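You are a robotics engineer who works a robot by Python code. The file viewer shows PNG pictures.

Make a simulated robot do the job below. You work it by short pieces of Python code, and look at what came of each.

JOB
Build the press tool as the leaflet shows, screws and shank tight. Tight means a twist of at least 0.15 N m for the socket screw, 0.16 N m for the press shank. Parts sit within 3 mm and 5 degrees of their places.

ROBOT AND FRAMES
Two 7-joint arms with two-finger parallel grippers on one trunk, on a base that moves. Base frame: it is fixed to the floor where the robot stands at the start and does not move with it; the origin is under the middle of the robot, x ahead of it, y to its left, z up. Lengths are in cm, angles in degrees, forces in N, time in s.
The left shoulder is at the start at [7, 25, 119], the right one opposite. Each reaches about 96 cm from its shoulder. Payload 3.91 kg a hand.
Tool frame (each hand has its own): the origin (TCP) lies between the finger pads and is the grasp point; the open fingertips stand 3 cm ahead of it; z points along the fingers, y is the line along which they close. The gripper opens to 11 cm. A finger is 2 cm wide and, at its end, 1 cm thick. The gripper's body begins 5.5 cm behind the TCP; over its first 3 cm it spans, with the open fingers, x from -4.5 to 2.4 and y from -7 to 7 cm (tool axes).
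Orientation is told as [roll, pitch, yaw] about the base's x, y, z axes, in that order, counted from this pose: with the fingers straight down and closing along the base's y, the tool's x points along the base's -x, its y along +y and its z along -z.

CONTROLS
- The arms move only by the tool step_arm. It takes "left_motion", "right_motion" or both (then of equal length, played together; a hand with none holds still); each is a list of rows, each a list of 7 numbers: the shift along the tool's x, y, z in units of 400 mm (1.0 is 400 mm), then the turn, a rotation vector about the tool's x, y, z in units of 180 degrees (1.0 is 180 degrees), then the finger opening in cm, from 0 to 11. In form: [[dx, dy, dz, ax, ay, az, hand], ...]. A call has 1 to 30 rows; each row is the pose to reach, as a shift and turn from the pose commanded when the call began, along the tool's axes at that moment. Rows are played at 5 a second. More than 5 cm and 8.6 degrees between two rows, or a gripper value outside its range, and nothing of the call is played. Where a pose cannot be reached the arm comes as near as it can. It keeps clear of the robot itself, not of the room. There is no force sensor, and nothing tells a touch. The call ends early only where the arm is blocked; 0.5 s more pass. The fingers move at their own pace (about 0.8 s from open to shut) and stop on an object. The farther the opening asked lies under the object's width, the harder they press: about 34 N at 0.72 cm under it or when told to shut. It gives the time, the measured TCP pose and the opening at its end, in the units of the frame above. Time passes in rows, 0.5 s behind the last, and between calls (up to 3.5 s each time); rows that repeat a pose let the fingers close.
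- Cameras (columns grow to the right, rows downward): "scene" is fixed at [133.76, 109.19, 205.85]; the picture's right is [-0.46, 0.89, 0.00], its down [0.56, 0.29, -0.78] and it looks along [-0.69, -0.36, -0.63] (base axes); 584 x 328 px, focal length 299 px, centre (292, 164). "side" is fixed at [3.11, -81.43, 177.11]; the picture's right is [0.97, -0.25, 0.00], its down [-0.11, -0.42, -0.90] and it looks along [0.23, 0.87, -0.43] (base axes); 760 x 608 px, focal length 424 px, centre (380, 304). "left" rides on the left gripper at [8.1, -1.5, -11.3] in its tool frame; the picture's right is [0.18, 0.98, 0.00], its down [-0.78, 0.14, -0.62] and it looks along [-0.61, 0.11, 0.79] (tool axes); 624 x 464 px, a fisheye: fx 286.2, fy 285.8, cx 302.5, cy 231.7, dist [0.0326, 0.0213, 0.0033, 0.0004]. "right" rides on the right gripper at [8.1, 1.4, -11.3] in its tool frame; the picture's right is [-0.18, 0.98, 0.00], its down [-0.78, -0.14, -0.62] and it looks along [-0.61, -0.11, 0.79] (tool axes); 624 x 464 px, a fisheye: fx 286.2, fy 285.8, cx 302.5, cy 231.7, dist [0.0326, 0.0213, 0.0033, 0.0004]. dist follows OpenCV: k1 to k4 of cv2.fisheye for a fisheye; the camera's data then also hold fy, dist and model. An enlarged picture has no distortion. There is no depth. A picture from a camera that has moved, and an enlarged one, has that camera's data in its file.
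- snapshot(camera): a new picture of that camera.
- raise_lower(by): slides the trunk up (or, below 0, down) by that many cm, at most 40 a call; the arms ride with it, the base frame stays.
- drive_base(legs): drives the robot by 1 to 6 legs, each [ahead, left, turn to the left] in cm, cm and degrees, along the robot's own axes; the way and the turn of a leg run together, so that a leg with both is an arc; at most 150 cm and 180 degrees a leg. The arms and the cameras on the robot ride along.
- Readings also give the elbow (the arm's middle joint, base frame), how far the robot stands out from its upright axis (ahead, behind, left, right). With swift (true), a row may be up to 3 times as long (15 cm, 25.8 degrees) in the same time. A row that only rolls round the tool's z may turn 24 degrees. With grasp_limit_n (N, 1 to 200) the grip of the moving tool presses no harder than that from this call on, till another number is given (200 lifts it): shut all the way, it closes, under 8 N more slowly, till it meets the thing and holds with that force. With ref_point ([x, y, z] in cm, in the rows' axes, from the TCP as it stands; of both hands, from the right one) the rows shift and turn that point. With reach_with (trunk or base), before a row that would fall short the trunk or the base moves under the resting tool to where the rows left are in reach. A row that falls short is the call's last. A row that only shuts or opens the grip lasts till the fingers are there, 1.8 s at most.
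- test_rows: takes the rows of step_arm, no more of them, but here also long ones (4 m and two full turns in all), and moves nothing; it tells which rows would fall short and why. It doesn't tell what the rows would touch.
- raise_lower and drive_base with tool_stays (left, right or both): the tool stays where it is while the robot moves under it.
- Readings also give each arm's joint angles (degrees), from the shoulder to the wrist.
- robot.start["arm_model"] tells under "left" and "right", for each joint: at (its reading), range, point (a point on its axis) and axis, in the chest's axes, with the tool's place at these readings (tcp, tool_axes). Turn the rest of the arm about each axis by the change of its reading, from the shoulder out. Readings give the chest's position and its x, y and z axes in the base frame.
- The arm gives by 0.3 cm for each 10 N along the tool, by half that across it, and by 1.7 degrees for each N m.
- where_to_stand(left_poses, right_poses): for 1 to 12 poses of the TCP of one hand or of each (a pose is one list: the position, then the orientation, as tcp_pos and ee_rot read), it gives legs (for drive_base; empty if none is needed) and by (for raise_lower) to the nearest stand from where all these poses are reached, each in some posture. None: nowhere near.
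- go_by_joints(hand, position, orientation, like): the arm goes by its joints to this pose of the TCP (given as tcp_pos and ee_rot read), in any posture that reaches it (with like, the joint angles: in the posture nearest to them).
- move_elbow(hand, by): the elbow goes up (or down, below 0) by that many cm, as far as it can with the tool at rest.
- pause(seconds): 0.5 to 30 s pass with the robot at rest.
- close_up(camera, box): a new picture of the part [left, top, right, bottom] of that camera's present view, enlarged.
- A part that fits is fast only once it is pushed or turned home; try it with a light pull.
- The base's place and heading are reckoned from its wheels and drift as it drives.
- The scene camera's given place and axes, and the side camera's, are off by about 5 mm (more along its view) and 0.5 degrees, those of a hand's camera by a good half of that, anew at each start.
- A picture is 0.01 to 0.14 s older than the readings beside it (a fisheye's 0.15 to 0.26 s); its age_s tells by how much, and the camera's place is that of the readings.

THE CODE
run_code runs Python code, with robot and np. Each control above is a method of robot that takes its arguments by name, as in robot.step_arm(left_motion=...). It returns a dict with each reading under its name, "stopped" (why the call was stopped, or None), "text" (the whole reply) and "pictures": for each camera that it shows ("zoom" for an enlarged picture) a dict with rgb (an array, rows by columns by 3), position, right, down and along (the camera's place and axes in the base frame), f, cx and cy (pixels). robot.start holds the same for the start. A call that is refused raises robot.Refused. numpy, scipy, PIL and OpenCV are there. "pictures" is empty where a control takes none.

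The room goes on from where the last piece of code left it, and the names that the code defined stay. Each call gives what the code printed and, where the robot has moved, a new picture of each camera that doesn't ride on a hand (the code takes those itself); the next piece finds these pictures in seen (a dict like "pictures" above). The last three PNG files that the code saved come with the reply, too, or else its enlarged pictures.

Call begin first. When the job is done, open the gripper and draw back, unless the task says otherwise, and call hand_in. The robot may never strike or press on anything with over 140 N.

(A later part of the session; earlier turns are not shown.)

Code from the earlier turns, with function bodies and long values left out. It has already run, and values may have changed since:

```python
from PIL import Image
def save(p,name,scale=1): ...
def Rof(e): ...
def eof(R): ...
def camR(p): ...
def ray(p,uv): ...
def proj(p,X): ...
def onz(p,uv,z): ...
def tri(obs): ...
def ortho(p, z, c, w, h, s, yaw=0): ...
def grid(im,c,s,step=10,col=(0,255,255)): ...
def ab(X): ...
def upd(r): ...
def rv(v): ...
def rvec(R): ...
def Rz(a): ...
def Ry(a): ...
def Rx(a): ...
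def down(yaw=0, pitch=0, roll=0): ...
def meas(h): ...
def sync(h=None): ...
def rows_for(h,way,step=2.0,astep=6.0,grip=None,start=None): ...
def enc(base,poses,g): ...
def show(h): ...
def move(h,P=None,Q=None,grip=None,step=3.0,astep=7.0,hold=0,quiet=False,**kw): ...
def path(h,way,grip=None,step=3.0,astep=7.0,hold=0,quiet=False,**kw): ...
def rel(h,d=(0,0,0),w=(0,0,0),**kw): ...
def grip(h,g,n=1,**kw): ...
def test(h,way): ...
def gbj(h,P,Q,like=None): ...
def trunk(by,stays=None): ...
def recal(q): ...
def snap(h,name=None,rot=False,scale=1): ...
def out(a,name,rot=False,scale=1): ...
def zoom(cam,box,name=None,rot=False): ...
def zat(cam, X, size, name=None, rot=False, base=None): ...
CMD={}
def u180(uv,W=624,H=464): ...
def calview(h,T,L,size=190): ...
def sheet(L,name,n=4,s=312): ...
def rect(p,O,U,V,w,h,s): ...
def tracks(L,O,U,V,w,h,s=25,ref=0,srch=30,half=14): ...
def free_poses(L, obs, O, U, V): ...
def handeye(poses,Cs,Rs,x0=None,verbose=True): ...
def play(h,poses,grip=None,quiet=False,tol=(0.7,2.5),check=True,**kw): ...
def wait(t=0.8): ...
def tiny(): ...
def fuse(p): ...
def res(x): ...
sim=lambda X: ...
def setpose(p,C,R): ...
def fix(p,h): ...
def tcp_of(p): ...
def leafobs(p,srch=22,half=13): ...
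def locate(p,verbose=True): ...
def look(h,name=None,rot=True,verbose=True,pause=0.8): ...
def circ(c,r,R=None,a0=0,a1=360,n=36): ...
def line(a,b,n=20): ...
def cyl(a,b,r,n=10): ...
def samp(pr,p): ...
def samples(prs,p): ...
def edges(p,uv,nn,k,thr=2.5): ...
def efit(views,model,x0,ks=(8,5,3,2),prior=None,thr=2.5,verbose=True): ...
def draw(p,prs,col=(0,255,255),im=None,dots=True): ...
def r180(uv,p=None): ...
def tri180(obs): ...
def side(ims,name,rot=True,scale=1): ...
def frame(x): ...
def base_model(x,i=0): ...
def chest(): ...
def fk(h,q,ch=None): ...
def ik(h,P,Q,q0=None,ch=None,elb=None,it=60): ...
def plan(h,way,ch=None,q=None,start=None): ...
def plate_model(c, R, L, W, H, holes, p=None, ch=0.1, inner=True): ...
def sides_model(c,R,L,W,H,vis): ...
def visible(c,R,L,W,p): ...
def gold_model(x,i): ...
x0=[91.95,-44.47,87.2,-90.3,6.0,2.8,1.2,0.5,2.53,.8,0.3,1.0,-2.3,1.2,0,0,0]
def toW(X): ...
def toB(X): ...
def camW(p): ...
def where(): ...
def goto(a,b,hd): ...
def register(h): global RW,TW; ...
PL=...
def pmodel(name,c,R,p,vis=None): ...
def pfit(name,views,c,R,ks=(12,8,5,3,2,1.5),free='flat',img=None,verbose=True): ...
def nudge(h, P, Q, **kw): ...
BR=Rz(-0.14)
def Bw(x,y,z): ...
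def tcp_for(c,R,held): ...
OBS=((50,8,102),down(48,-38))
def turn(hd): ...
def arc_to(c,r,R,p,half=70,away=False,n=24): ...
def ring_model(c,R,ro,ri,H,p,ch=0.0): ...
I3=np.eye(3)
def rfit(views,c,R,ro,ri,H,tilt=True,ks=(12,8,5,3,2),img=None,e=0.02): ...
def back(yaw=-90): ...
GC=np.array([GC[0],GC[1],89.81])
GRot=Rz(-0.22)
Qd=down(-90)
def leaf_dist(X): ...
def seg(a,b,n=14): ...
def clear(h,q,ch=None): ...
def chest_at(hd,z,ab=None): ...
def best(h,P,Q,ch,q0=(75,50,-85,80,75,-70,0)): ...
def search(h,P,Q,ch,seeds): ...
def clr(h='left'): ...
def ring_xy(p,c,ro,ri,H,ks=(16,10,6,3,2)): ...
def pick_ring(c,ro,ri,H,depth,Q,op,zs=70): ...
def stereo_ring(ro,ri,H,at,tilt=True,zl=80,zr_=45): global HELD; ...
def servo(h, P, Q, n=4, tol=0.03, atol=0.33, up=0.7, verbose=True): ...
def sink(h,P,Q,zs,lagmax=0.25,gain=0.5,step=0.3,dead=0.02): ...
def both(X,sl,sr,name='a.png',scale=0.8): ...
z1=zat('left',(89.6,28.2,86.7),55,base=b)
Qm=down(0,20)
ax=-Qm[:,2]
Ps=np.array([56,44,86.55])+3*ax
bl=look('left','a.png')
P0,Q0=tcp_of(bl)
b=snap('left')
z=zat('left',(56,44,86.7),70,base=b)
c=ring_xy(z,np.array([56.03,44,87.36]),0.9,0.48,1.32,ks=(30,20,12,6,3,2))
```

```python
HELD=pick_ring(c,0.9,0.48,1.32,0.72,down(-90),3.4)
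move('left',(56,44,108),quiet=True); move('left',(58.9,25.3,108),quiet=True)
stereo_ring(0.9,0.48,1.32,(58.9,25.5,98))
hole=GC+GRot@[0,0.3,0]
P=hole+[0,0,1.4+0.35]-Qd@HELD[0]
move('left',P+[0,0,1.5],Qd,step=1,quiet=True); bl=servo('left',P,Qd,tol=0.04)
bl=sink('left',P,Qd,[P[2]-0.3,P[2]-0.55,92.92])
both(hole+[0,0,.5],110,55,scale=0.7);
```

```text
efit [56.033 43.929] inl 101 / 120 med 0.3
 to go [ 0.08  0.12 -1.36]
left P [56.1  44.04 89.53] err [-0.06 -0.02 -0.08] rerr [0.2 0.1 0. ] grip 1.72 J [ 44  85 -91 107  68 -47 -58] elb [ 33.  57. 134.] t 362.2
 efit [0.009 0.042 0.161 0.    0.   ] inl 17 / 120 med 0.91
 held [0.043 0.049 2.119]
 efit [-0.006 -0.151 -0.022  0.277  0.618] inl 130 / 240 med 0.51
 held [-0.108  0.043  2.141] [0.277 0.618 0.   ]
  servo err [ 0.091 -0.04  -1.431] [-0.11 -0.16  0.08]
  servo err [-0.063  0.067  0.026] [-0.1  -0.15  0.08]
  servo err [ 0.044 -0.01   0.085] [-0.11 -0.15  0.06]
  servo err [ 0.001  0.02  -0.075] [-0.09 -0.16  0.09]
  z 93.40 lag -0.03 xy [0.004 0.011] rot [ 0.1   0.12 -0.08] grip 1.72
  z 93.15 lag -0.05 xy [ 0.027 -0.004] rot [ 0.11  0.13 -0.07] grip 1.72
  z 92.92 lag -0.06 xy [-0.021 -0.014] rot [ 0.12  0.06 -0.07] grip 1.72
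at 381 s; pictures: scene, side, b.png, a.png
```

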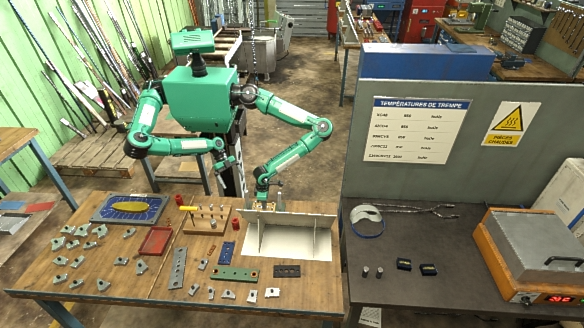

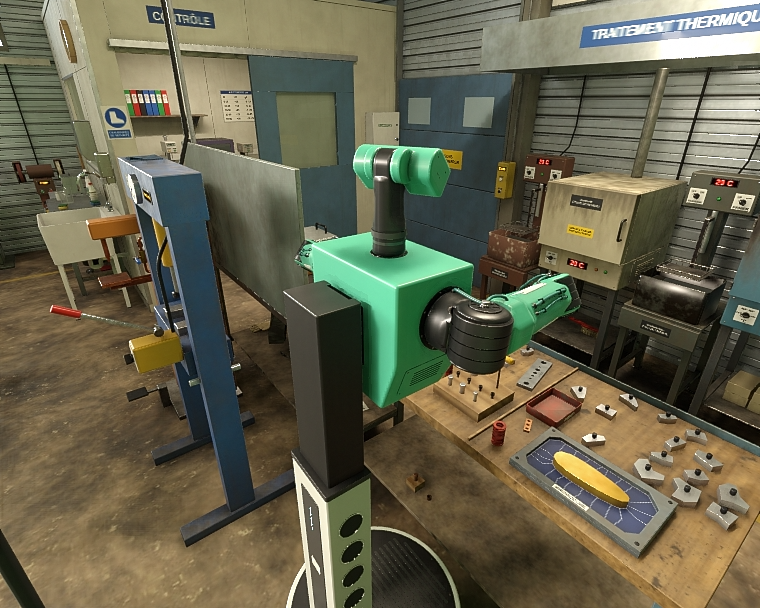

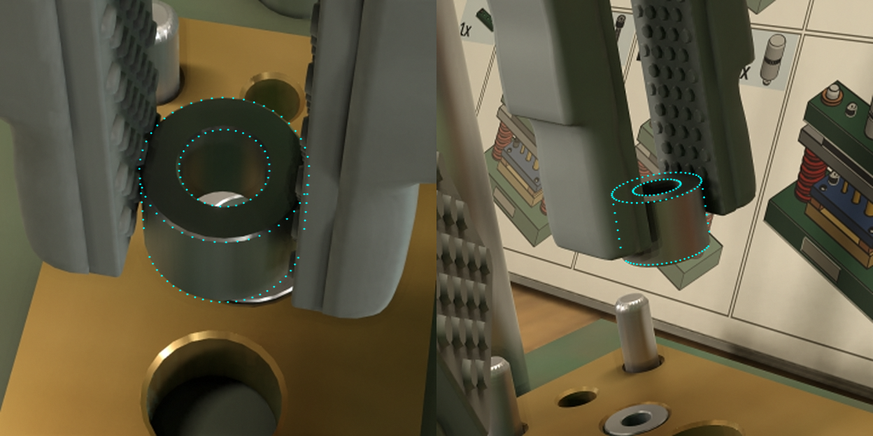

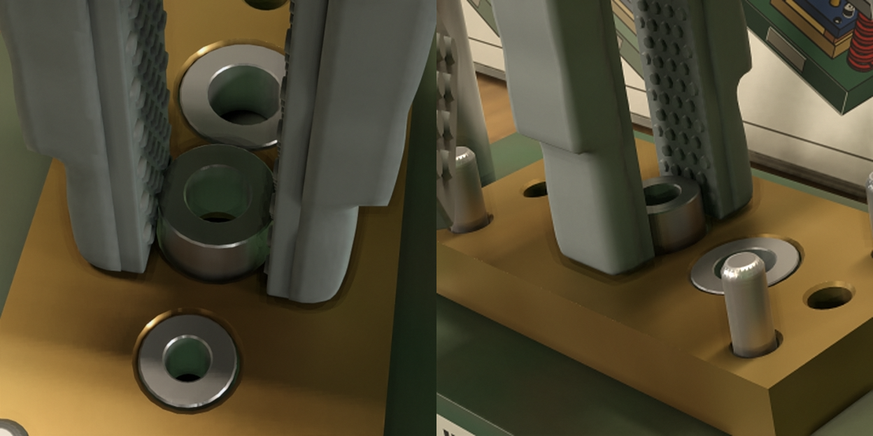

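```python
grip('left',3.0); rel('left',(0,0,7),step=1.5,quiet=True)
both(GC,150,80,scale=0.7)
def away(hd):
    P=CMD['left'][0]
    if P[2]<110: move('left',(P[0],P[1],110),step=2,quiet=True)
    move('left',(60,22,122),down(-90),quiet=True); turn(hd)
away(-50)
q=plan('left',[((82,-2,112),down(-90)),((84.4,4.4,89.3),down(-90)),((85,11.6,89.3),down(-180))]); print(clear('left',q))
move('left',(82,-2,112),down(-100)); move('left',(84.4,3,103),down(-90)); clr(); wait()
b=snap('left'); ZS1=zat('left',(84.4,4.4,86.5),90,base=b); ZB1=zat('left',(85.2,11.6,86.5),170,base=b); side([ZS1,ZB1],'b.png')
```

```text
left P [58.72 25.64 93.  ] err [-0.17 -0.02  0.  ] rerr [ 0.1  0.2 -0.2] grip 2.97 J [ 45  70 -84 122  56 -68 -32] elb [ 40.  54. 127.] t 381.6
base at [20.152 -8.28 ] -50.57591175639129
 plan left [ 82  -2 112] J [ 56 103 -73 126  86 -73 -15] res 0.01 margin 8 elb [ 71.  32. 142.] wrist [ 82.  -2. 131.]
 plan left [84.4  4.4 89.3] J [ 43  91 -94 105  72 -41 -16] res 0.00 margin 21 elb [ 76.  27. 137.] wrist [ 84.   4. 108.]
 plan left [85.  11.6 89.3] J [  39   96  -96  103   79  -34 -117] res 0.00 margin 39 elb [ 74.  29. 139.] wrist [ 85.  12. 108.]
(-1.7220025577792626, 6.750676766524234, 13.838948299760162)
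left P [ 82.03  -2.02 112.13] err [ 0.03 -0.02  0.13] rerr [ 0.1  0.2 -0.1] grip 2.97 J [ 55 104 -71 126  87 -73 -25] elb [ 71.  32. 142.] t 392.4
left P [ 84.59   2.97 103.01] err [ 0.19 -0.03  0.01] rerr [ 0.1  0.2 -0.1] grip 2.97 J [ 48 103 -81 119  82 -58 -21] elb [ 72.  31. 142.] t 394.3
 clearance arm/hand/key [10.9  5.  18.4]
at 395 s; pictures: scene, side, a.png, b.png
```

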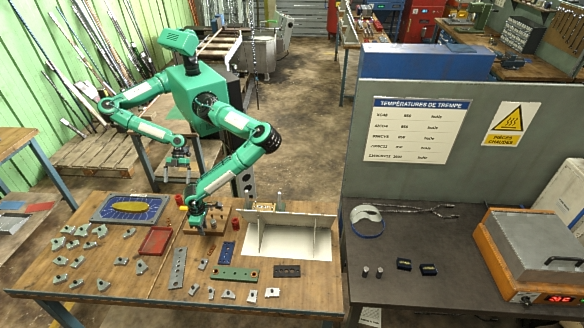

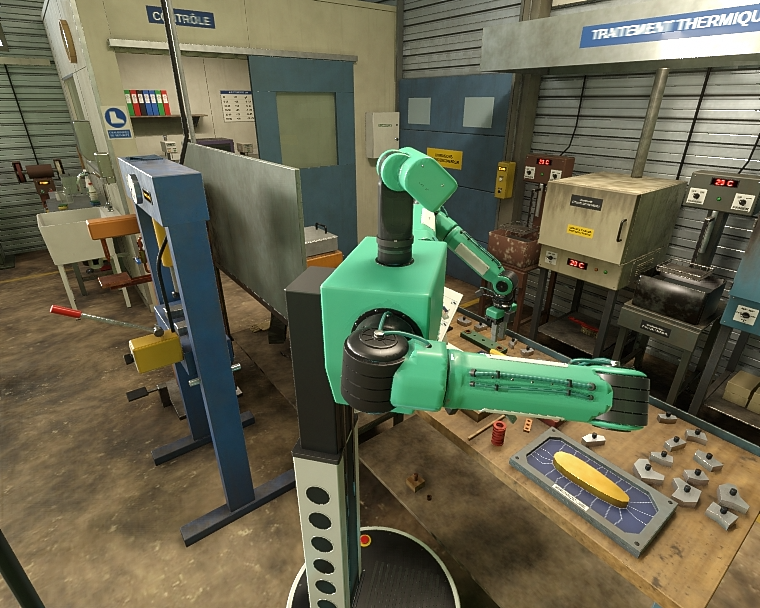

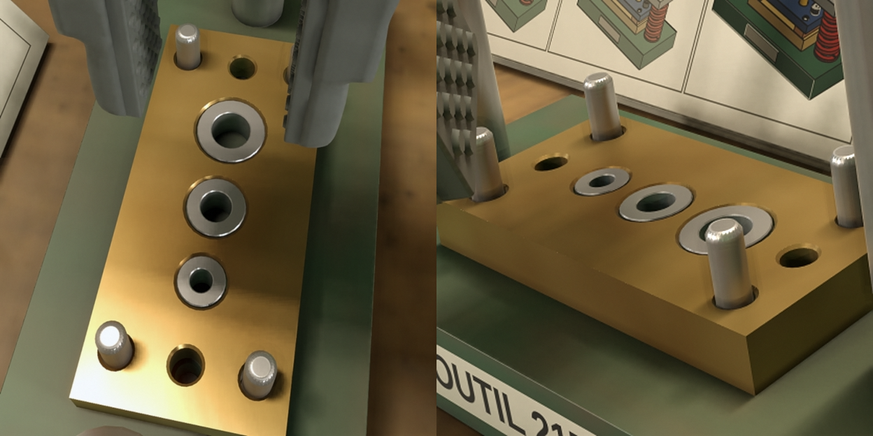

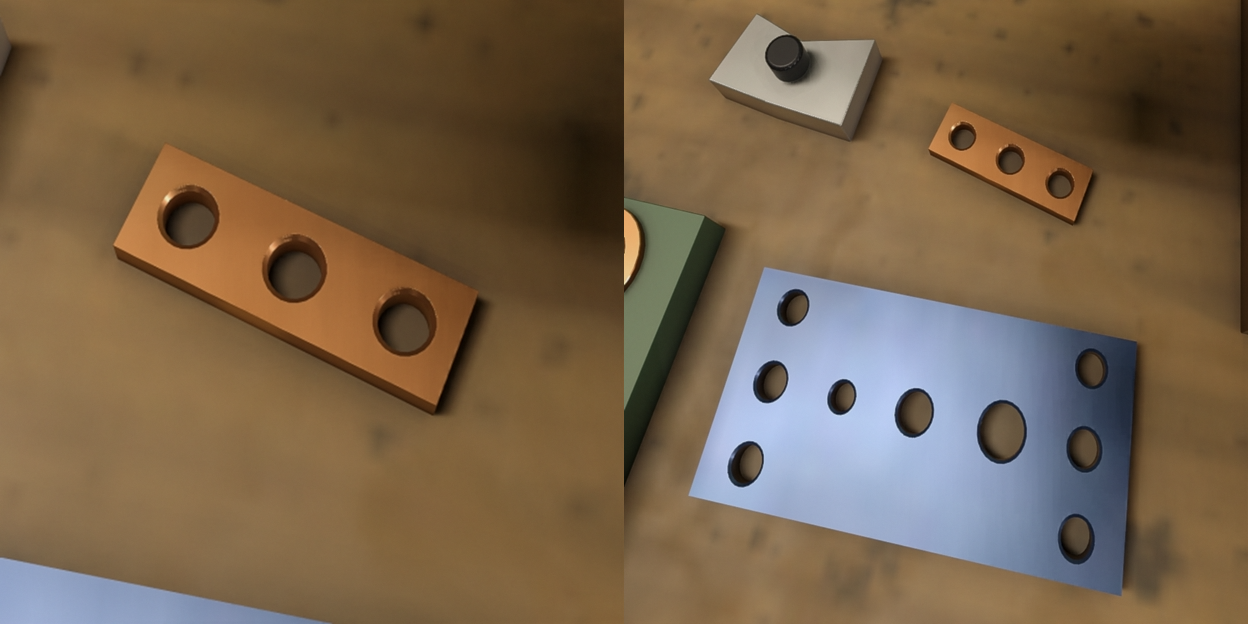

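```python
def corners(p,uvs,z):
    X=np.array([onz(p,r180(uv),z) for uv in uvs]); return X
X=corners(ZS1,[(166,145),(477,291),(433,406),(114,245)],86.6); print(X,np.linalg.norm(np.diff(X[[0,1,2,3,0]],axis=0),axis=1))
d=X[0]+X[3]-X[1]-X[2]; yaw=np.degrees(np.arctan2(d[1],d[0]))-90; cs=X.mean(0)
def sp_model(x,i):
    c,R=frame(x); return plate_model(c,R,x[4],x[5],x[6],[(0,t*1.9,x[7]) for t in(-1,0,1)])+sides_model(c,R,x[4],x[5],x[6],visible(*frame(x0),2.8,.9,ZS1))
x0=[*cs,yaw,2.8,.9,.6,.5]; x=efit([ZS1],sp_model,x0,ks=(6,4,2,1.5),prior=[3]*8); xsp=x
X=corners(ZB1,[(140,267),(513,341),(497,596),(65,496)],86.8); print(X,np.linalg.norm(np.diff(X[[0,1,2,3,0]],axis=0),axis=1))
d=X[0]+X[3]-X[1]-X[2]; yaw=np.degrees(np.arctan2(d[1],d[0]))-90
def bl_model(x,i):
    c,R=frame(x); L,W,rd,r1,r2,r3=x[4:10]
    return plate_model(c,R,L,W,0,[(s*1.9,t*4.7,rd) for s in(-1,0,1) for t in(1,-1)]+[(0,2.5,r1),(0,.3,r2),(0,-2.3,r3)])
xbl=efit([ZB1],bl_model,[*X.mean(0),yaw,6,3,.5,.4,.55,.7],ks=(8,5,3,2,1.5),prior=[3]*10)
side([draw(ZS1,sp_model(xsp,0)),draw(ZB1,bl_model(xbl,0))],'a.png',scale=0.8)
q=plan('left',[((84.4,4.2,89.1),down(xsp[3]))]); print(clear('left',q))
```

```text
[[87.252  2.618 86.6  ]
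 [81.819  3.974 86.6  ]
 [82.285  5.749 86.6  ]
 [87.705  4.336 86.6  ]] [5.6   1.835 5.601 1.776]
 efit [  84.744    4.242   86.94  -104.214    2.799    0.896    0.773    0.502] inl 195 / 208 med 0.24
[[92.002  8.935 86.8  ]
 [79.854  8.769 86.8  ]
 [79.802 14.439 86.8  ]
 [91.899 14.601 86.8  ]] [12.15   5.671 12.097  5.667]
 efit [ 85.874  11.676  87.112 -89.288   6.005   2.803   0.499   0.418   0.568   0.719] inl 404 / 404 med 0.21
 plan left [84.4  4.2 89.1] J [ 41  91 -91 106  72 -42 -30] res 0.00 margin 29 elb [ 76.  27. 136.] wrist [ 84.   4. 108.]
(2.265872502607632, 7.137381041767329, 9.38230785785424)
at 395 s; pictures: a.png
```

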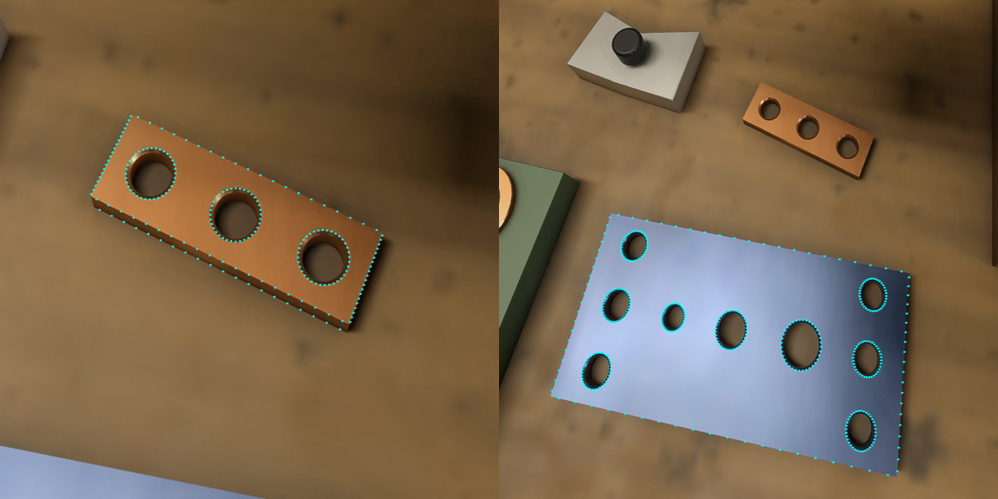

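```python
PL['spacer']=dict(L=2.8,W=.9,H=.8,holes=[(0,t*1.9,.5) for t in(-1,0,1)])
PL['blue']=dict(L=6,W=2.8,H=1.0,holes=[(s*1.9,t*4.7,.5) for s in(-1,0,1) for t in(1,-1)]+[(0,2.5,.42),(0,.3,.57),(0,-2.3,.72)])
LIB12=r'''
def elbow(h,by):
    upd(robot.move_elbow(hand=h,by=float(by))); show(h)
def pick_plate(name,c,R,Qrel,grasp,op,zs,hover=1.2,lift=3,liftdir=None):
    # Qrel: hand axes in the part's axes; grasp: place of the fingertips' middle in the part's axes (from the top centre)
    global HELD
    def tgt(c,R):
        Q=R@Qrel; return c+R@np.array(grasp,float)-3*Q[:,2],Q
    up=np.array([0,0,hover-grasp[2]])
    Pg,Qg=tgt(c,R); nudge('left',Pg+up,Qg,step=1.5,grip=op,quiet=True); clr(); wait()
    b=snap('left'); z=zat('left',c,zs,base=b); c,R=pfit(name,[z],c,R,ks=(14,9,6,3,2,1.5),img='b.png'); P0,Q0=tcp_of(b)
    Pg,Qg=tgt(c,R); print(' to go',(Pg-P0).round(2),rvec(Qg@Q0.T).round(2))
    if np.linalg.norm(Pg+up-P0)>0.6: raise RuntimeError('far off')
    Qn=Qg@Q0.T@CMD['left'][1]; t=CMD['left'][0]+Pg-P0
    path('left',[(t+up*0.7,Qn),(t,Qn)],step=0.5,quiet=True); clr(); wait(0.5)
    grip('left',0); rel('left',(0,0,lift),step=0.8,quiet=True); wait()
    b=snap('left'); P,Q=tcp_of(b); z=zat('left',P+Q@Qg.T@(c-Pg),zs,base=b)
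    c,R=pfit(name,[z],P+Q@Qg.T@(c-Pg),Q@Qrel.T,free='all',ks=(14,9,6,3,2,1.5),img='a.png'); HELD=(Q.T@(c-P),Q.T@R)
    print(' held',HELD[0],rvec(Qrel@HELD[1]))
'''
exec(LIB12); open('lib12.py','w').write(LIB12)
elbow('left',3); clr()
c,R=frame(xsp)
pick_plate('spacer',c,R,down(0),(0.35,0,-0.68),7.2,170)
```

```text
left P [ 84.58   2.96 103.  ] err [ 0.18 -0.04  0.  ] rerr [ 0.1  0.2 -0.1] grip 2.97 J [ 31 104 -68 119  84 -53 -20] elb [ 72.  30. 145.] t 396.2
 clearance arm/hand/key [11.4  5.1 18.4]
 clearance arm/hand/key [ 3.6  6.2 10.4]
 efit [-0.126 -0.01   0.057  0.01 ] inl 179 / 208 med 0.27
  spacer [84.618  4.232 86.997] [  -0.    -0.  -104.2]
 to go [ 0.01  0.04 -1.97] [ 0.12  0.05 -0.29]
 clearance arm/hand/key [2.4 7.  9.5]
left P [84.55  3.95 89.26] err [ 0.02 -0.05  0.08] rerr [-0.1  0.  -0.1] grip 5.5 J [ 24  91 -74 106  72 -42 -30] elb [ 76.  27. 136.] t 402.0
 efit [ 0.021 -0.109 -0.044 -0.247  0.745 -0.203] inl 154 / 208 med 0.3
  spacer [84.724  4.206 89.826] [  -0.89    0.08 -104.58]
 held [0.249 0.048 2.364] [-0.661 -0.425 -0.2  ]
at 404 s; pictures: scene, side, b.png, a.png
```

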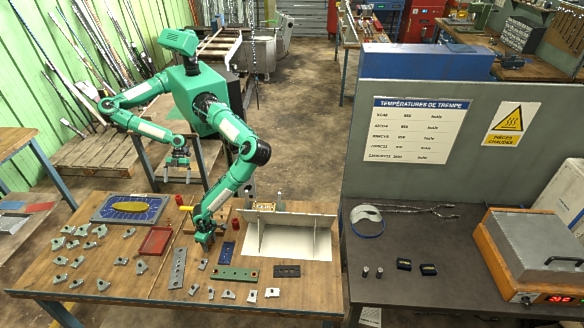

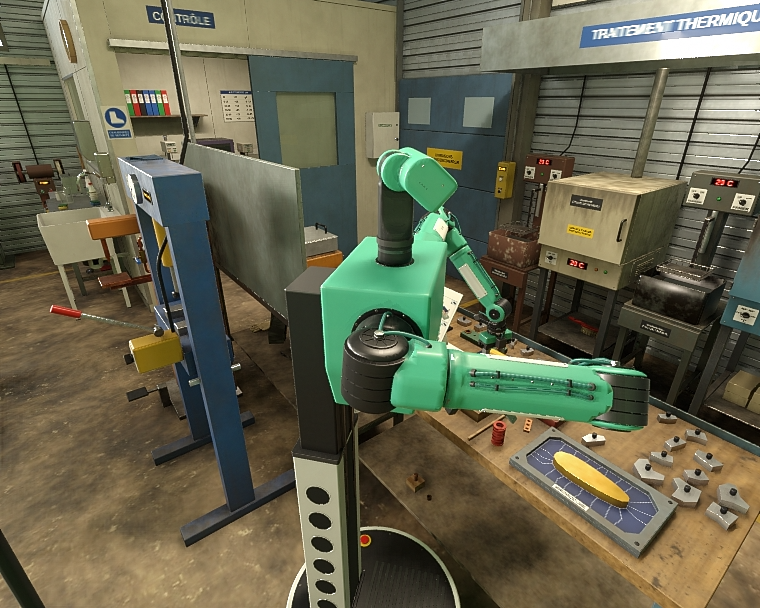

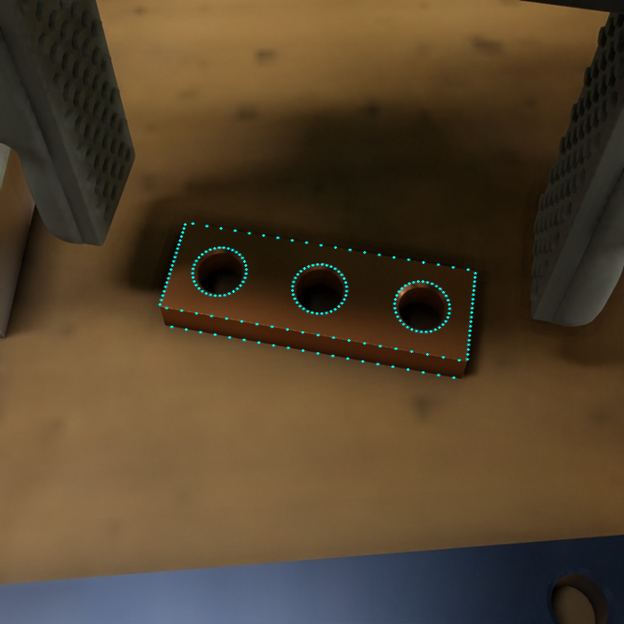

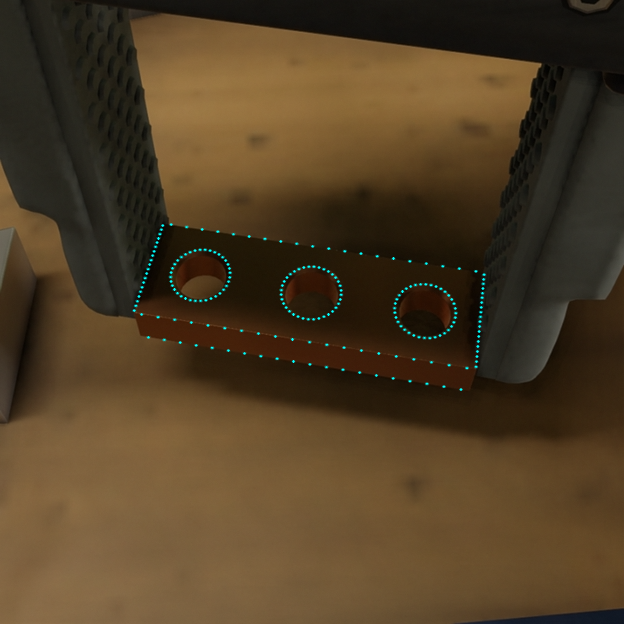

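```python
LIB13=r'''
def stereo_plate(name,at,Q,zl,zr_,free='all'):
    global HELD
    move('left',at,Q,step=2,quiet=True)
    bl=look('left',verbose=False); br=look('right',pause=0,verbose=False); P0,Q0=tcp_of(bl)
    c=P0+Q0@HELD[0]; z=zat('left',c,zl,base=bl); zr=zat('right',c,zr_,base=br)
    c,R=pfit(name,[z,zr],c,Q0@HELD[1],free=free,ks=(8,5,3,2,1.5)); HELD=(Q0.T@(c-P0),Q0.T@R); print(' held',HELD[0])
    side([draw(p,pmodel(name,c,R,p)) for p in (z,zr)],'b.png',scale=0.7)
'''
exec(LIB13); open('lib13.py','w').write(LIB13)
move('left',(84.5,2,100),quiet=True); move('left',(83,-2,108),quiet=True)
back()
stereo_plate('spacer',(58.9,25.5,98),down(-90),170,90)
P,Q=tcp_for(Bw(0,4.7,3.1+0.8+0.4),BR@Rz(-90),HELD); print(P,rvec(Q@down(-90).T))
```

```text
base at [20.173 -7.714] -0.6759117563912937
 located left 267 marks, px 0.03 shift [ 0.24 -0.3   0.01  0.03 -0.1   0.29]
registered [ 0.22 -0.3   0.01] [ 0.    0.   -0.29]
left P [ 59.05  24.86 111.98] err [-0.17 -0.14 -0.02] rerr [-0.1 -0.1 -0.3] grip 5.5 J [ 44  75 -52 136  78 -93 -33] elb [ 37.  55. 130.] t 414.1
 efit [-0.027 -0.028 -0.03   0.615 -0.706  0.343] inl 291 / 436 med 0.42
  spacer [58.969 25.825 95.64 ] [  0.24  -0.01 -89.93]
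 held [0.221 0.02  2.394]
[58.866 29.749 95.085] [-0.191  0.045 -0.282]
at 418 s; pictures: scene, side, b.png
```

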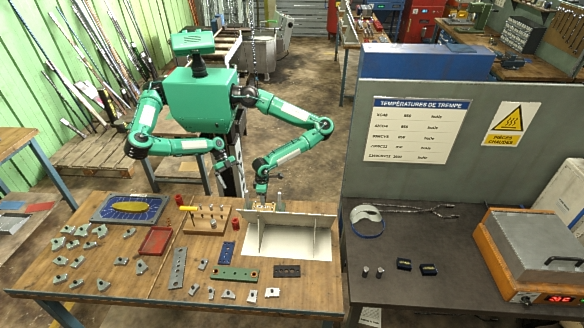

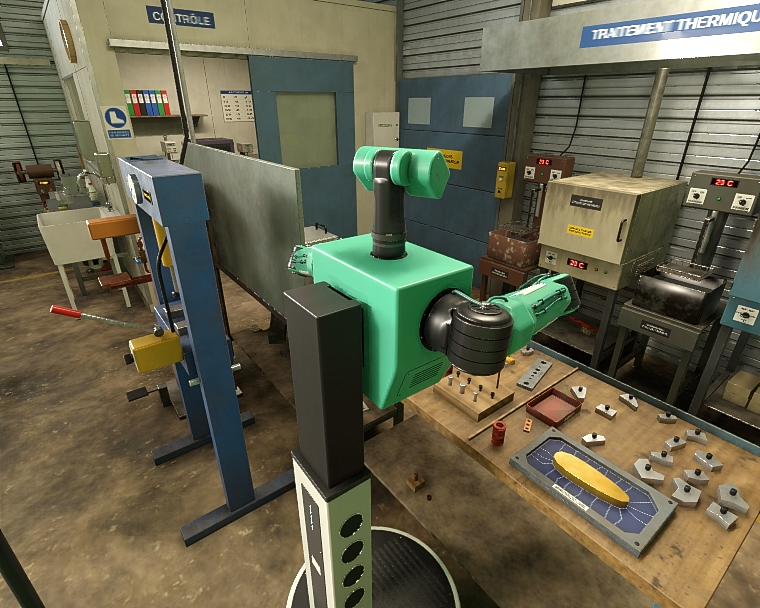

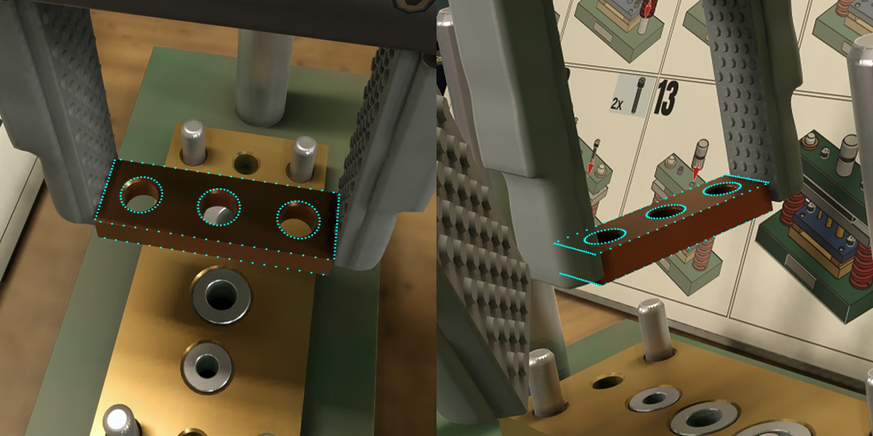

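```python
move('left',P+[0,-0.3,3],Q,step=1.5,quiet=True); bl=servo('left',P+[0,0,2.5],Q,n=1,tol=0.1); bl=servo('left',P,Q,tol=0.04)
zf=P[2]-0.4-1.7
bl=sink('left',P,Q,[P[2]-0.4,P[2]-0.7,P[2]-1.3,zf+0.02])
both(Bw(0,4.7,2.5),220,100,scale=0.7);
```

```text
servo err [ 0.075  0.303 -0.488] [-0.13  0.15 -0.18]
  servo err [-0.069 -0.027 -0.024] [-0.11  0.14 -0.19]
  servo err [-0.072 -0.036 -2.525] [-0.13  0.14 -0.2 ]
  servo err [ 0.075  0.069 -0.036] [-0.12  0.11 -0.18]
  servo err [ 0.069 -0.033  0.142] [-0.14  0.1  -0.2 ]
  servo err [-0.053 -0.014 -0.102] [-0.12  0.13 -0.19]
  servo err [ 0.003 -0.058  0.107] [-0.12  0.1  -0.19]
  z 94.69 lag -0.03 xy [0.009 0.039] rot [ 0.13 -0.11  0.19] grip 5.5
  z 94.39 lag -0.04 xy [ 0.001 -0.017] rot [ 0.18 -0.05  0.17] grip 5.5
  z 93.79 lag -0.05 xy [-0.004 -0.009] rot [ 0.27 -0.02  0.07] grip 5.5
  z 93.01 lag 0.10 xy [-0.006  0.003] rot [ 0.12 -0.07  0.12] grip 5.5
at 434 s; pictures: scene, side, a.png
```

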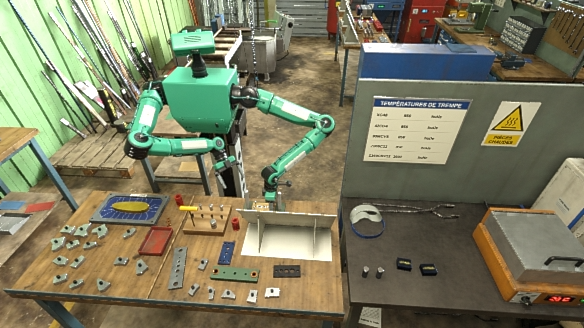

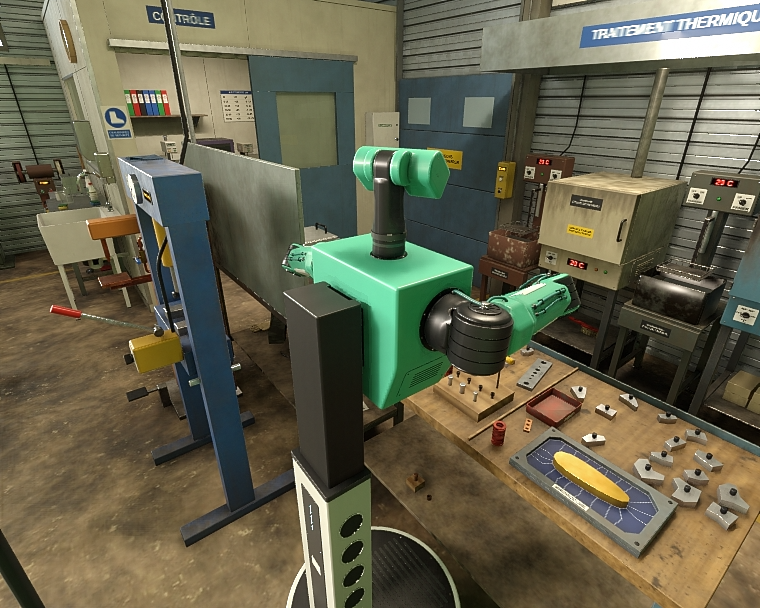

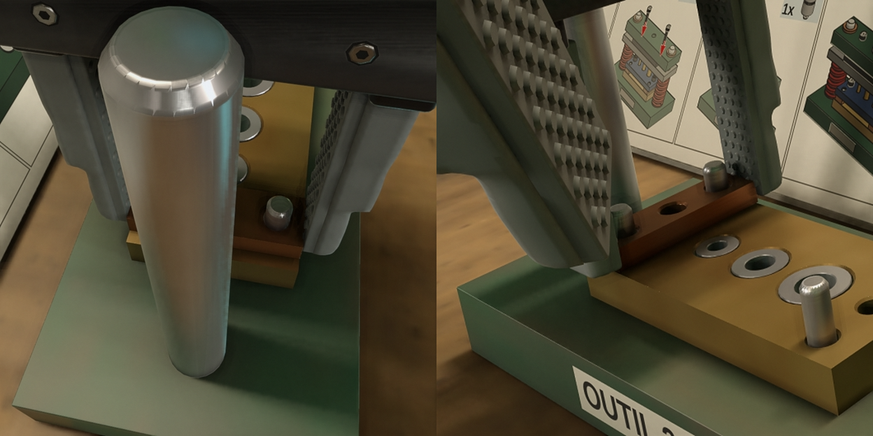

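```python
grip('left',7.2); rel('left',(0,-0.2,4),step=1,quiet=True); move('left',(58.9,26,104),quiet=True)
both(GC,170,90,scale=0.6)
def park():
    path('right',[((52,-2,114),down(45,-25)),((52,-25,120),down(10,0)),((46,-46,120),down(-10,0))],step=3.5)
def unpark(P=OBS[0],Q=OBS[1]):
    path('right',[((52,-25,120),down(10,0)),((54,-3,115),down(45,-25)),(P,Q)],step=3.5)
move('left',(58.9,25,114),quiet=True); park()
q=plan('left',[((62,0,116),down(-90)),((69,-22,108),down(-70)),((69.7,-22.5,89.2),down(-70))]); print(clear('left',q))
path('left',[((62,0,116),down(-90)),((68,-24,110),down(-70))]); clr(); wait()
b=snap('left'); z1=zat('left',(69.7,-22.5,86.5),80,base=b); side([z1],'b.png'); out(b['rgb'],'c.png',True)
```

```text
left P [58.86 29.66 93.2 ] err [-0.08 -0.04  0.1 ] rerr [-0.  -0.   0.2] grip 7.22 J [ 26  74 -62 121  58 -70 -41] elb [ 35.  54. 126.] t 434.7
Traceback (most recent call last):
  File "code68", line 8, in <module>
    move('left',(58.9,25,114),quiet=True); park()
                                           ~~~~^^
  File "code68", line 5, in park
    path('right',[((52,-2,114),down(45,-25)),((52,-25,120),down(10,0)),((46,-46,120),down(-10,0))],step=3.5)
    ~~~~^^^^^^^^^^^^^^^^^^^^^^^^^^^^^^^^^^^^^^^^^^^^^^^^^^^^^^^^^^^^^^^^^^^^^^^^^^^^^^^^^^^^^^^^^^^^^^^^^^^^
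RuntimeError: test: right hand would fall short: row 9, 10, 11, 12, 13, 14, 15, 16, 17, 18, 19 (row 9: joint 4 at its end (1 is at the shoulder); short by 1.8 cm and 3.0 degrees; the last pose is in reach with the trunk moved by -15.0 cm; with reach_with the robot looks for a place from which the rows are in reach)
at 439 s; pictures: scene, side, a.png
```

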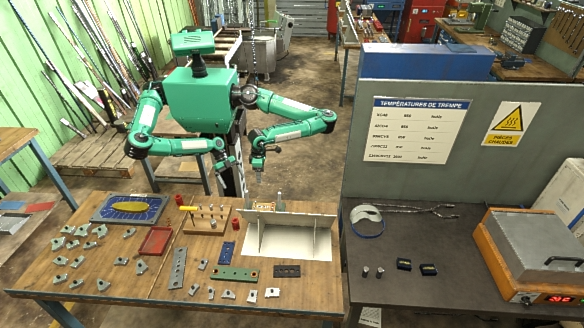

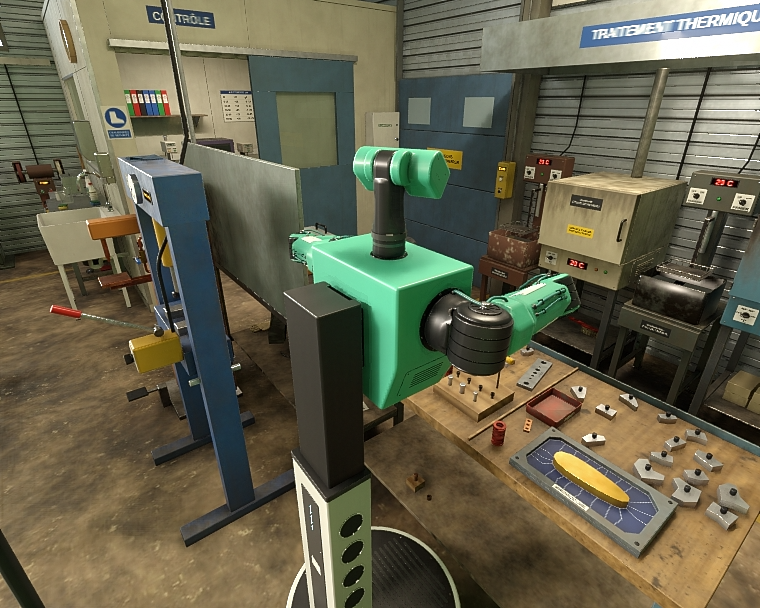

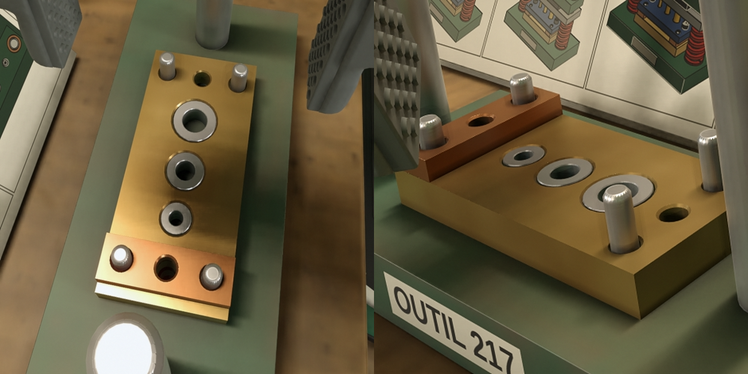

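```python
def park():
    path('right',[((56,-4,115),down(45,-25)),((66,-28,117),down(10,0)),((56,-62,114),down(-30,0))],step=3.5)
def unpark(P=OBS[0],Q=OBS[1]):
    path('right',[((66,-28,117),down(10,0)),((56,-4,115),down(45,-25)),(P,Q)],step=3.5)
park()
q=plan('left',[((62,0,116),down(-90)),((69,-22,108),down(-70)),((69.7,-22.5,89.2),down(-70))]); print(clear('left',q))
path('left',[((62,0,116),down(-90)),((68,-24,110),down(-70))]); clr(); wait()
b=snap('left'); z1=zat('left',(69.7,-22.5,86.5),80,base=b); side([z1],'b.png'); out(b['rgb'],'c.png',True)
```

```text
right P [ 56.03 -62.02 113.83] err [ 0.03 -0.02 -0.17] rerr [-0.1  0.   0. ] grip 11.0 J [ 117  103 -120  122  -97   90 -130] elb [ 21. -73. 133.] t 445.0
 plan left [ 62   0 116] J [  59   29  -62  127   74 -115   -1] res 0.00 margin 0 elb [ 59.  34. 120.] wrist [ 62.   0. 135.]
 plan left [ 69 -22 108] J [  60   -1  -72   89   58 -106   12] res 0.00 margin 1 elb [ 62.  13. 118.] wrist [ 69. -22. 127.]
 plan left [ 69.7 -22.5  89.2] J [ 49  -2 -81  73  48 -87   4] res 0.00 margin 13 elb [ 58.  12. 112.] wrist [ 70. -23. 108.]
(13.926096807768104, 30.522715505805266, 1.8085313921116253)
left P [ 67.88 -24.16 109.78] err [-0.12 -0.16 -0.22] rerr [0.3 0.2 0. ] grip 7.22 J [ 74  -2 -85  90  74 -95  21] elb [ 66.  13. 126.] t 449.6
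 clearance arm/hand/key [15.2 36.4 19.3]
at 450 s; pictures: scene, side, b.png, c.png
```

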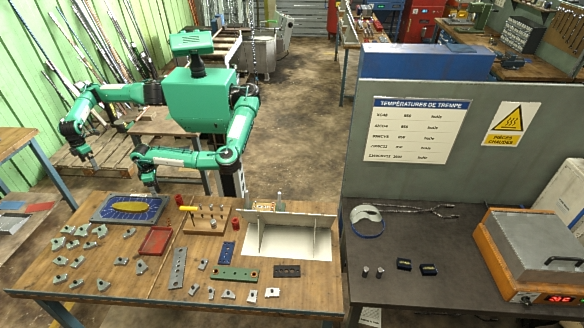

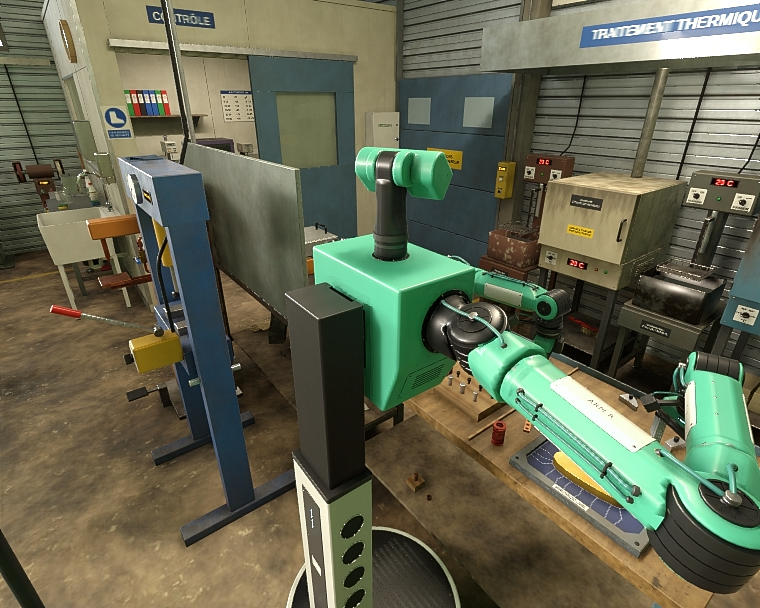

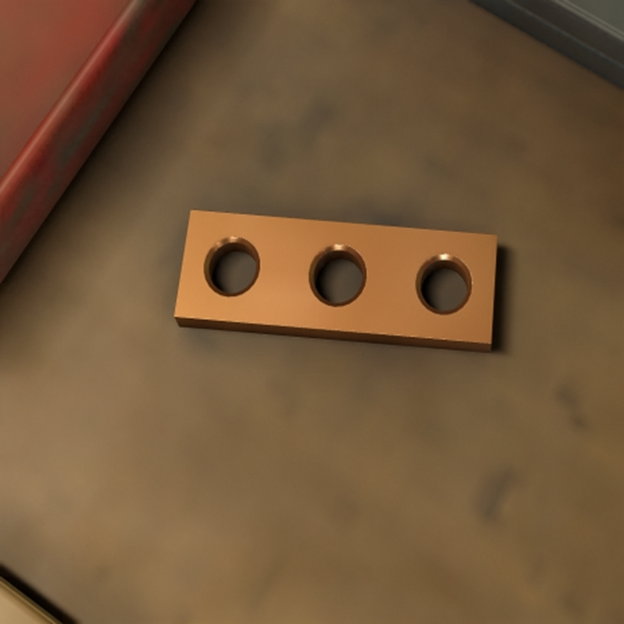

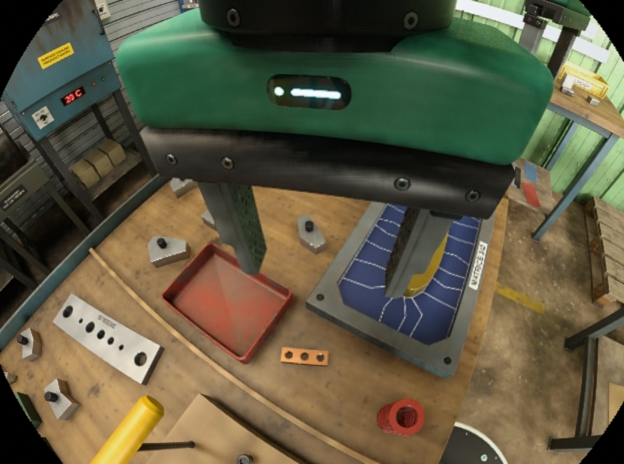

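```python
X=corners(z1,[(191,210),(498,234),(492,343),(175,317)],86.8); d=X[0]+X[3]-X[1]-X[2]; yaw=np.degrees(np.arctan2(d[1],d[0]))-90
c,R=pfit('spacer',[z1],X.mean(0),Rz(yaw),ks=(6,4,2,1.5))
zt=zat('left',(73,-20,87),150,base=b)
zs=zoom('scene',[168,195,232,240]); zk=zoom('left',[624-250,0,624-80,90])
out(zs['rgb'],'b.png'); side([zt,zk],'a.png')
```

```text
efit [ 0.017  0.012  0.019 -0.189] inl 201 / 208 med 0.25
  spacer [ 69.445 -22.8    86.819] [  0.     0.   -64.01]
at 450 s; pictures: b.png, a.png
```

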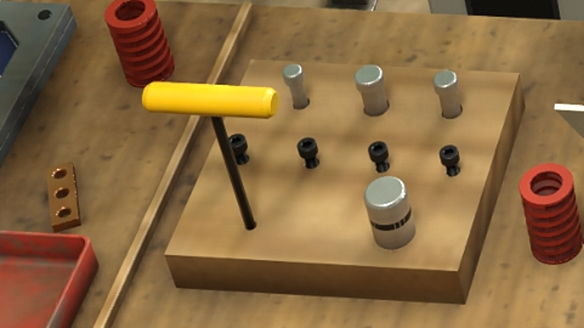

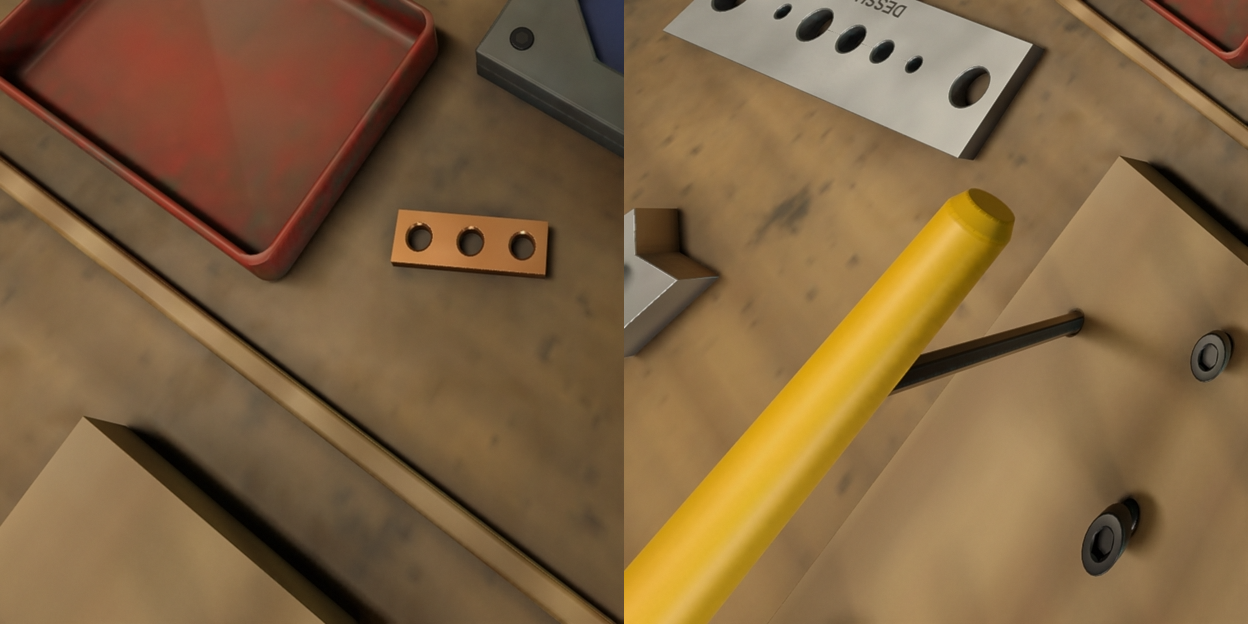

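```python
print('key end',tri([(zk,r180((366,205))),(zs,(144,97))]))
print('key hole',tri([(zk,r180((452,324))),(zs,(250,227))]))
print('rack corner',tri([(zk,r180((497,157))),(zs,(166,254))]))
for uv in [(290,277),(436,55)]: print('tray foot',onz(zt,r180(uv),86))
for uv in [(275,262),(430,22)]: print('tray rim',onz(zt,r180(uv),88.3))
Q=R@down(0); tip=c+R@[0.35,0,-.68]
print('finger corners',[ (tip+Q@[x,y,0]).round(1) for x in(-1,1) for y in (-4.4,4.4)])
print('camera',[ (tip+Q@[x,y,-14]).round(1) for x in(7.3,10.6) for y in (-3,0.3)])
tiny()
```

```text
key end (array([ 73.799, -11.592, 102.014]), [0.19876566615473928, 0.19876566615473534])
key hole (array([73.651, -7.358, 89.384]), [0.17577059419452515, 0.17577059419451999])
rack corner (array([ 76.398, -12.278,  89.402]), [0.07312426111549677, 0.07312426111550593])
tray foot [ 74.596 -18.563  86.   ]
tray foot [ 74.806 -28.434  86.   ]
tray rim [ 74.651 -18.556  88.3  ]
tray rim [ 75.105 -28.744  88.3  ]
finger corners [array([ 66.1, -25.9,  86.1]), array([ 74. , -22.1,  86.1]), array([ 65.2, -24.1,  86.1]), array([ 73.1, -20.3,  86.1])]
camera [array([ 63.7, -17.9, 100.1]), array([ 66.7, -16.4, 100.1]), array([ 62.3, -14.9, 100.1]), array([ 65.2, -13.5, 100.1])]
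at 450 s; pictures: a.png
```

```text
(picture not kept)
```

```python
move('left',c+[0,0,12],R@down(0),grip=6.4,quiet=True); elbow('left',4); clr()
pick_plate('spacer',c,R,down(0),(0.35,0,-0.68),6.4,170,hover=2.2,lift=4)
side([Image.open('a.png')],'a.png',rot=False,scale=0.6); side([Image.open('b.png')],'b.png',rot=False,scale=0.6)
```

```text
left P [ 69.44 -22.71  98.73] err [-0.01  0.09 -0.09] rerr [ 0.1  0.2 -0.3] grip 6.42 J [  73   -1 -100   83   74  -79   24] elb [ 66.  14. 126.] t 452.4
 clearance arm/hand/key [14.3 32.7 11.8]
 clearance arm/hand/key [13.9 32.   6.3]
 efit [-0.08   0.005  0.128  0.131] inl 170 / 208 med 0.32
  spacer [ 69.365 -22.795  86.948] [  0.     0.   -63.88]
 to go [ 0.03  0.01 -3.03] [ 0.12  0.14 -0.1 ]
 clearance arm/hand/key [14.  31.6  3.8]
left P [ 69.61 -23.22  89.05] err [-0.03 -0.05 -0.05] rerr [ 0.2 -0.   0.2] grip 5.5 J [  66   -4 -104   73   69  -72   20] elb [ 64.  12. 121.] t 457.9
 efit [ 0.033  0.04   0.096  0.378  1.695 -0.813] inl 172 / 208 med 0.31
  spacer [ 69.349 -22.814  90.865] [ -0.49   1.86 -64.57]
 held [0.371 0.047 2.224] [-1.351  1.088 -0.817]
at 460 s; pictures: scene, side, a.png, b.png
```

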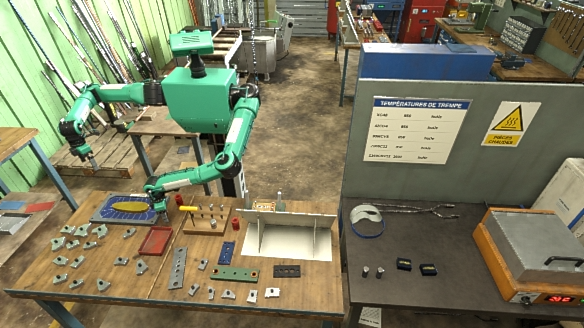

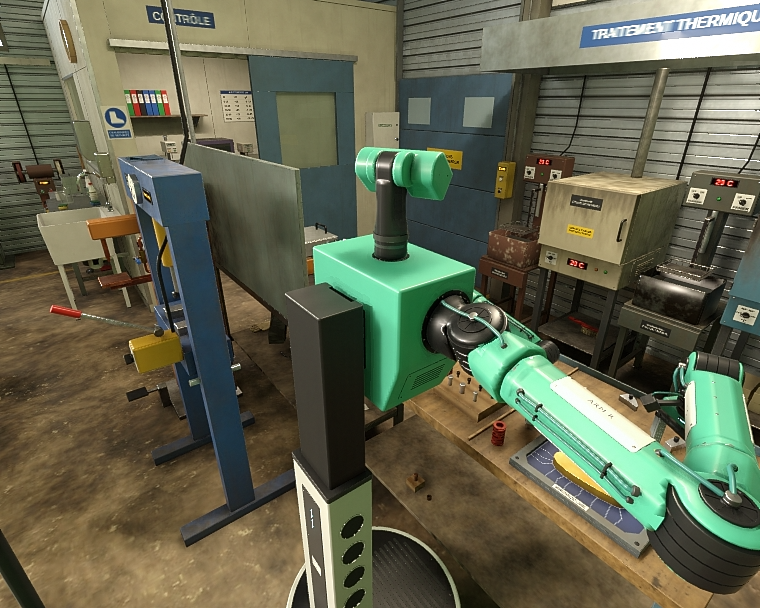

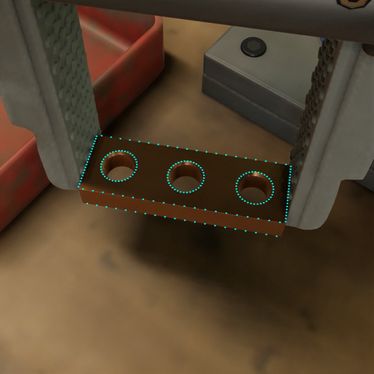

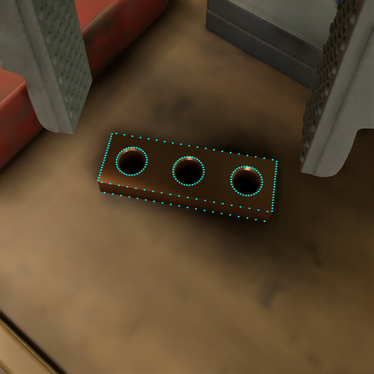

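```python
move('left',(69.3,-23,113),quiet=True); path('left',[((62,0,116),down(-30)),((59,24,114),down(40)),((58.9,25,110),down(90))]); unpark()
stereo_plate('spacer',(58.9,24.5,98),down(90),170,90)
P,Q=tcp_for(Bw(0,-4.7,3.1+0.8+0.4),BR@Rz(90),HELD); print(P,rvec(Q@down(90).T))
```

```text
left P [ 58.76  25.11 110.07] err [-0.14  0.11  0.07] rerr [-0.  -0.1 -0.2] grip 5.5 J [ 71  78 -86 135  76 -82 148] elb [ 38.  55. 135.] t 467.9
right P [ 50.07   8.05 102.14] err [0.07 0.05 0.14] rerr [ 0.2  0.2 -0. ] grip 11.0 J [  82   -9 -121  122 -154   74  -78] elb [ 65. -26. 131.] t 473.8
 efit [ 0.015  0.064 -0.13   0.987  1.199  0.758] inl 306 / 436 med 0.3
  spacer [58.787 24.052 95.653] [-0.13 -0.09 89.77]
 held [0.307 0.032 2.354]
[58.901 20.865 95.044] [ 0.105  0.148 -0.079]
at 477 s; pictures: scene, side, b.png
```

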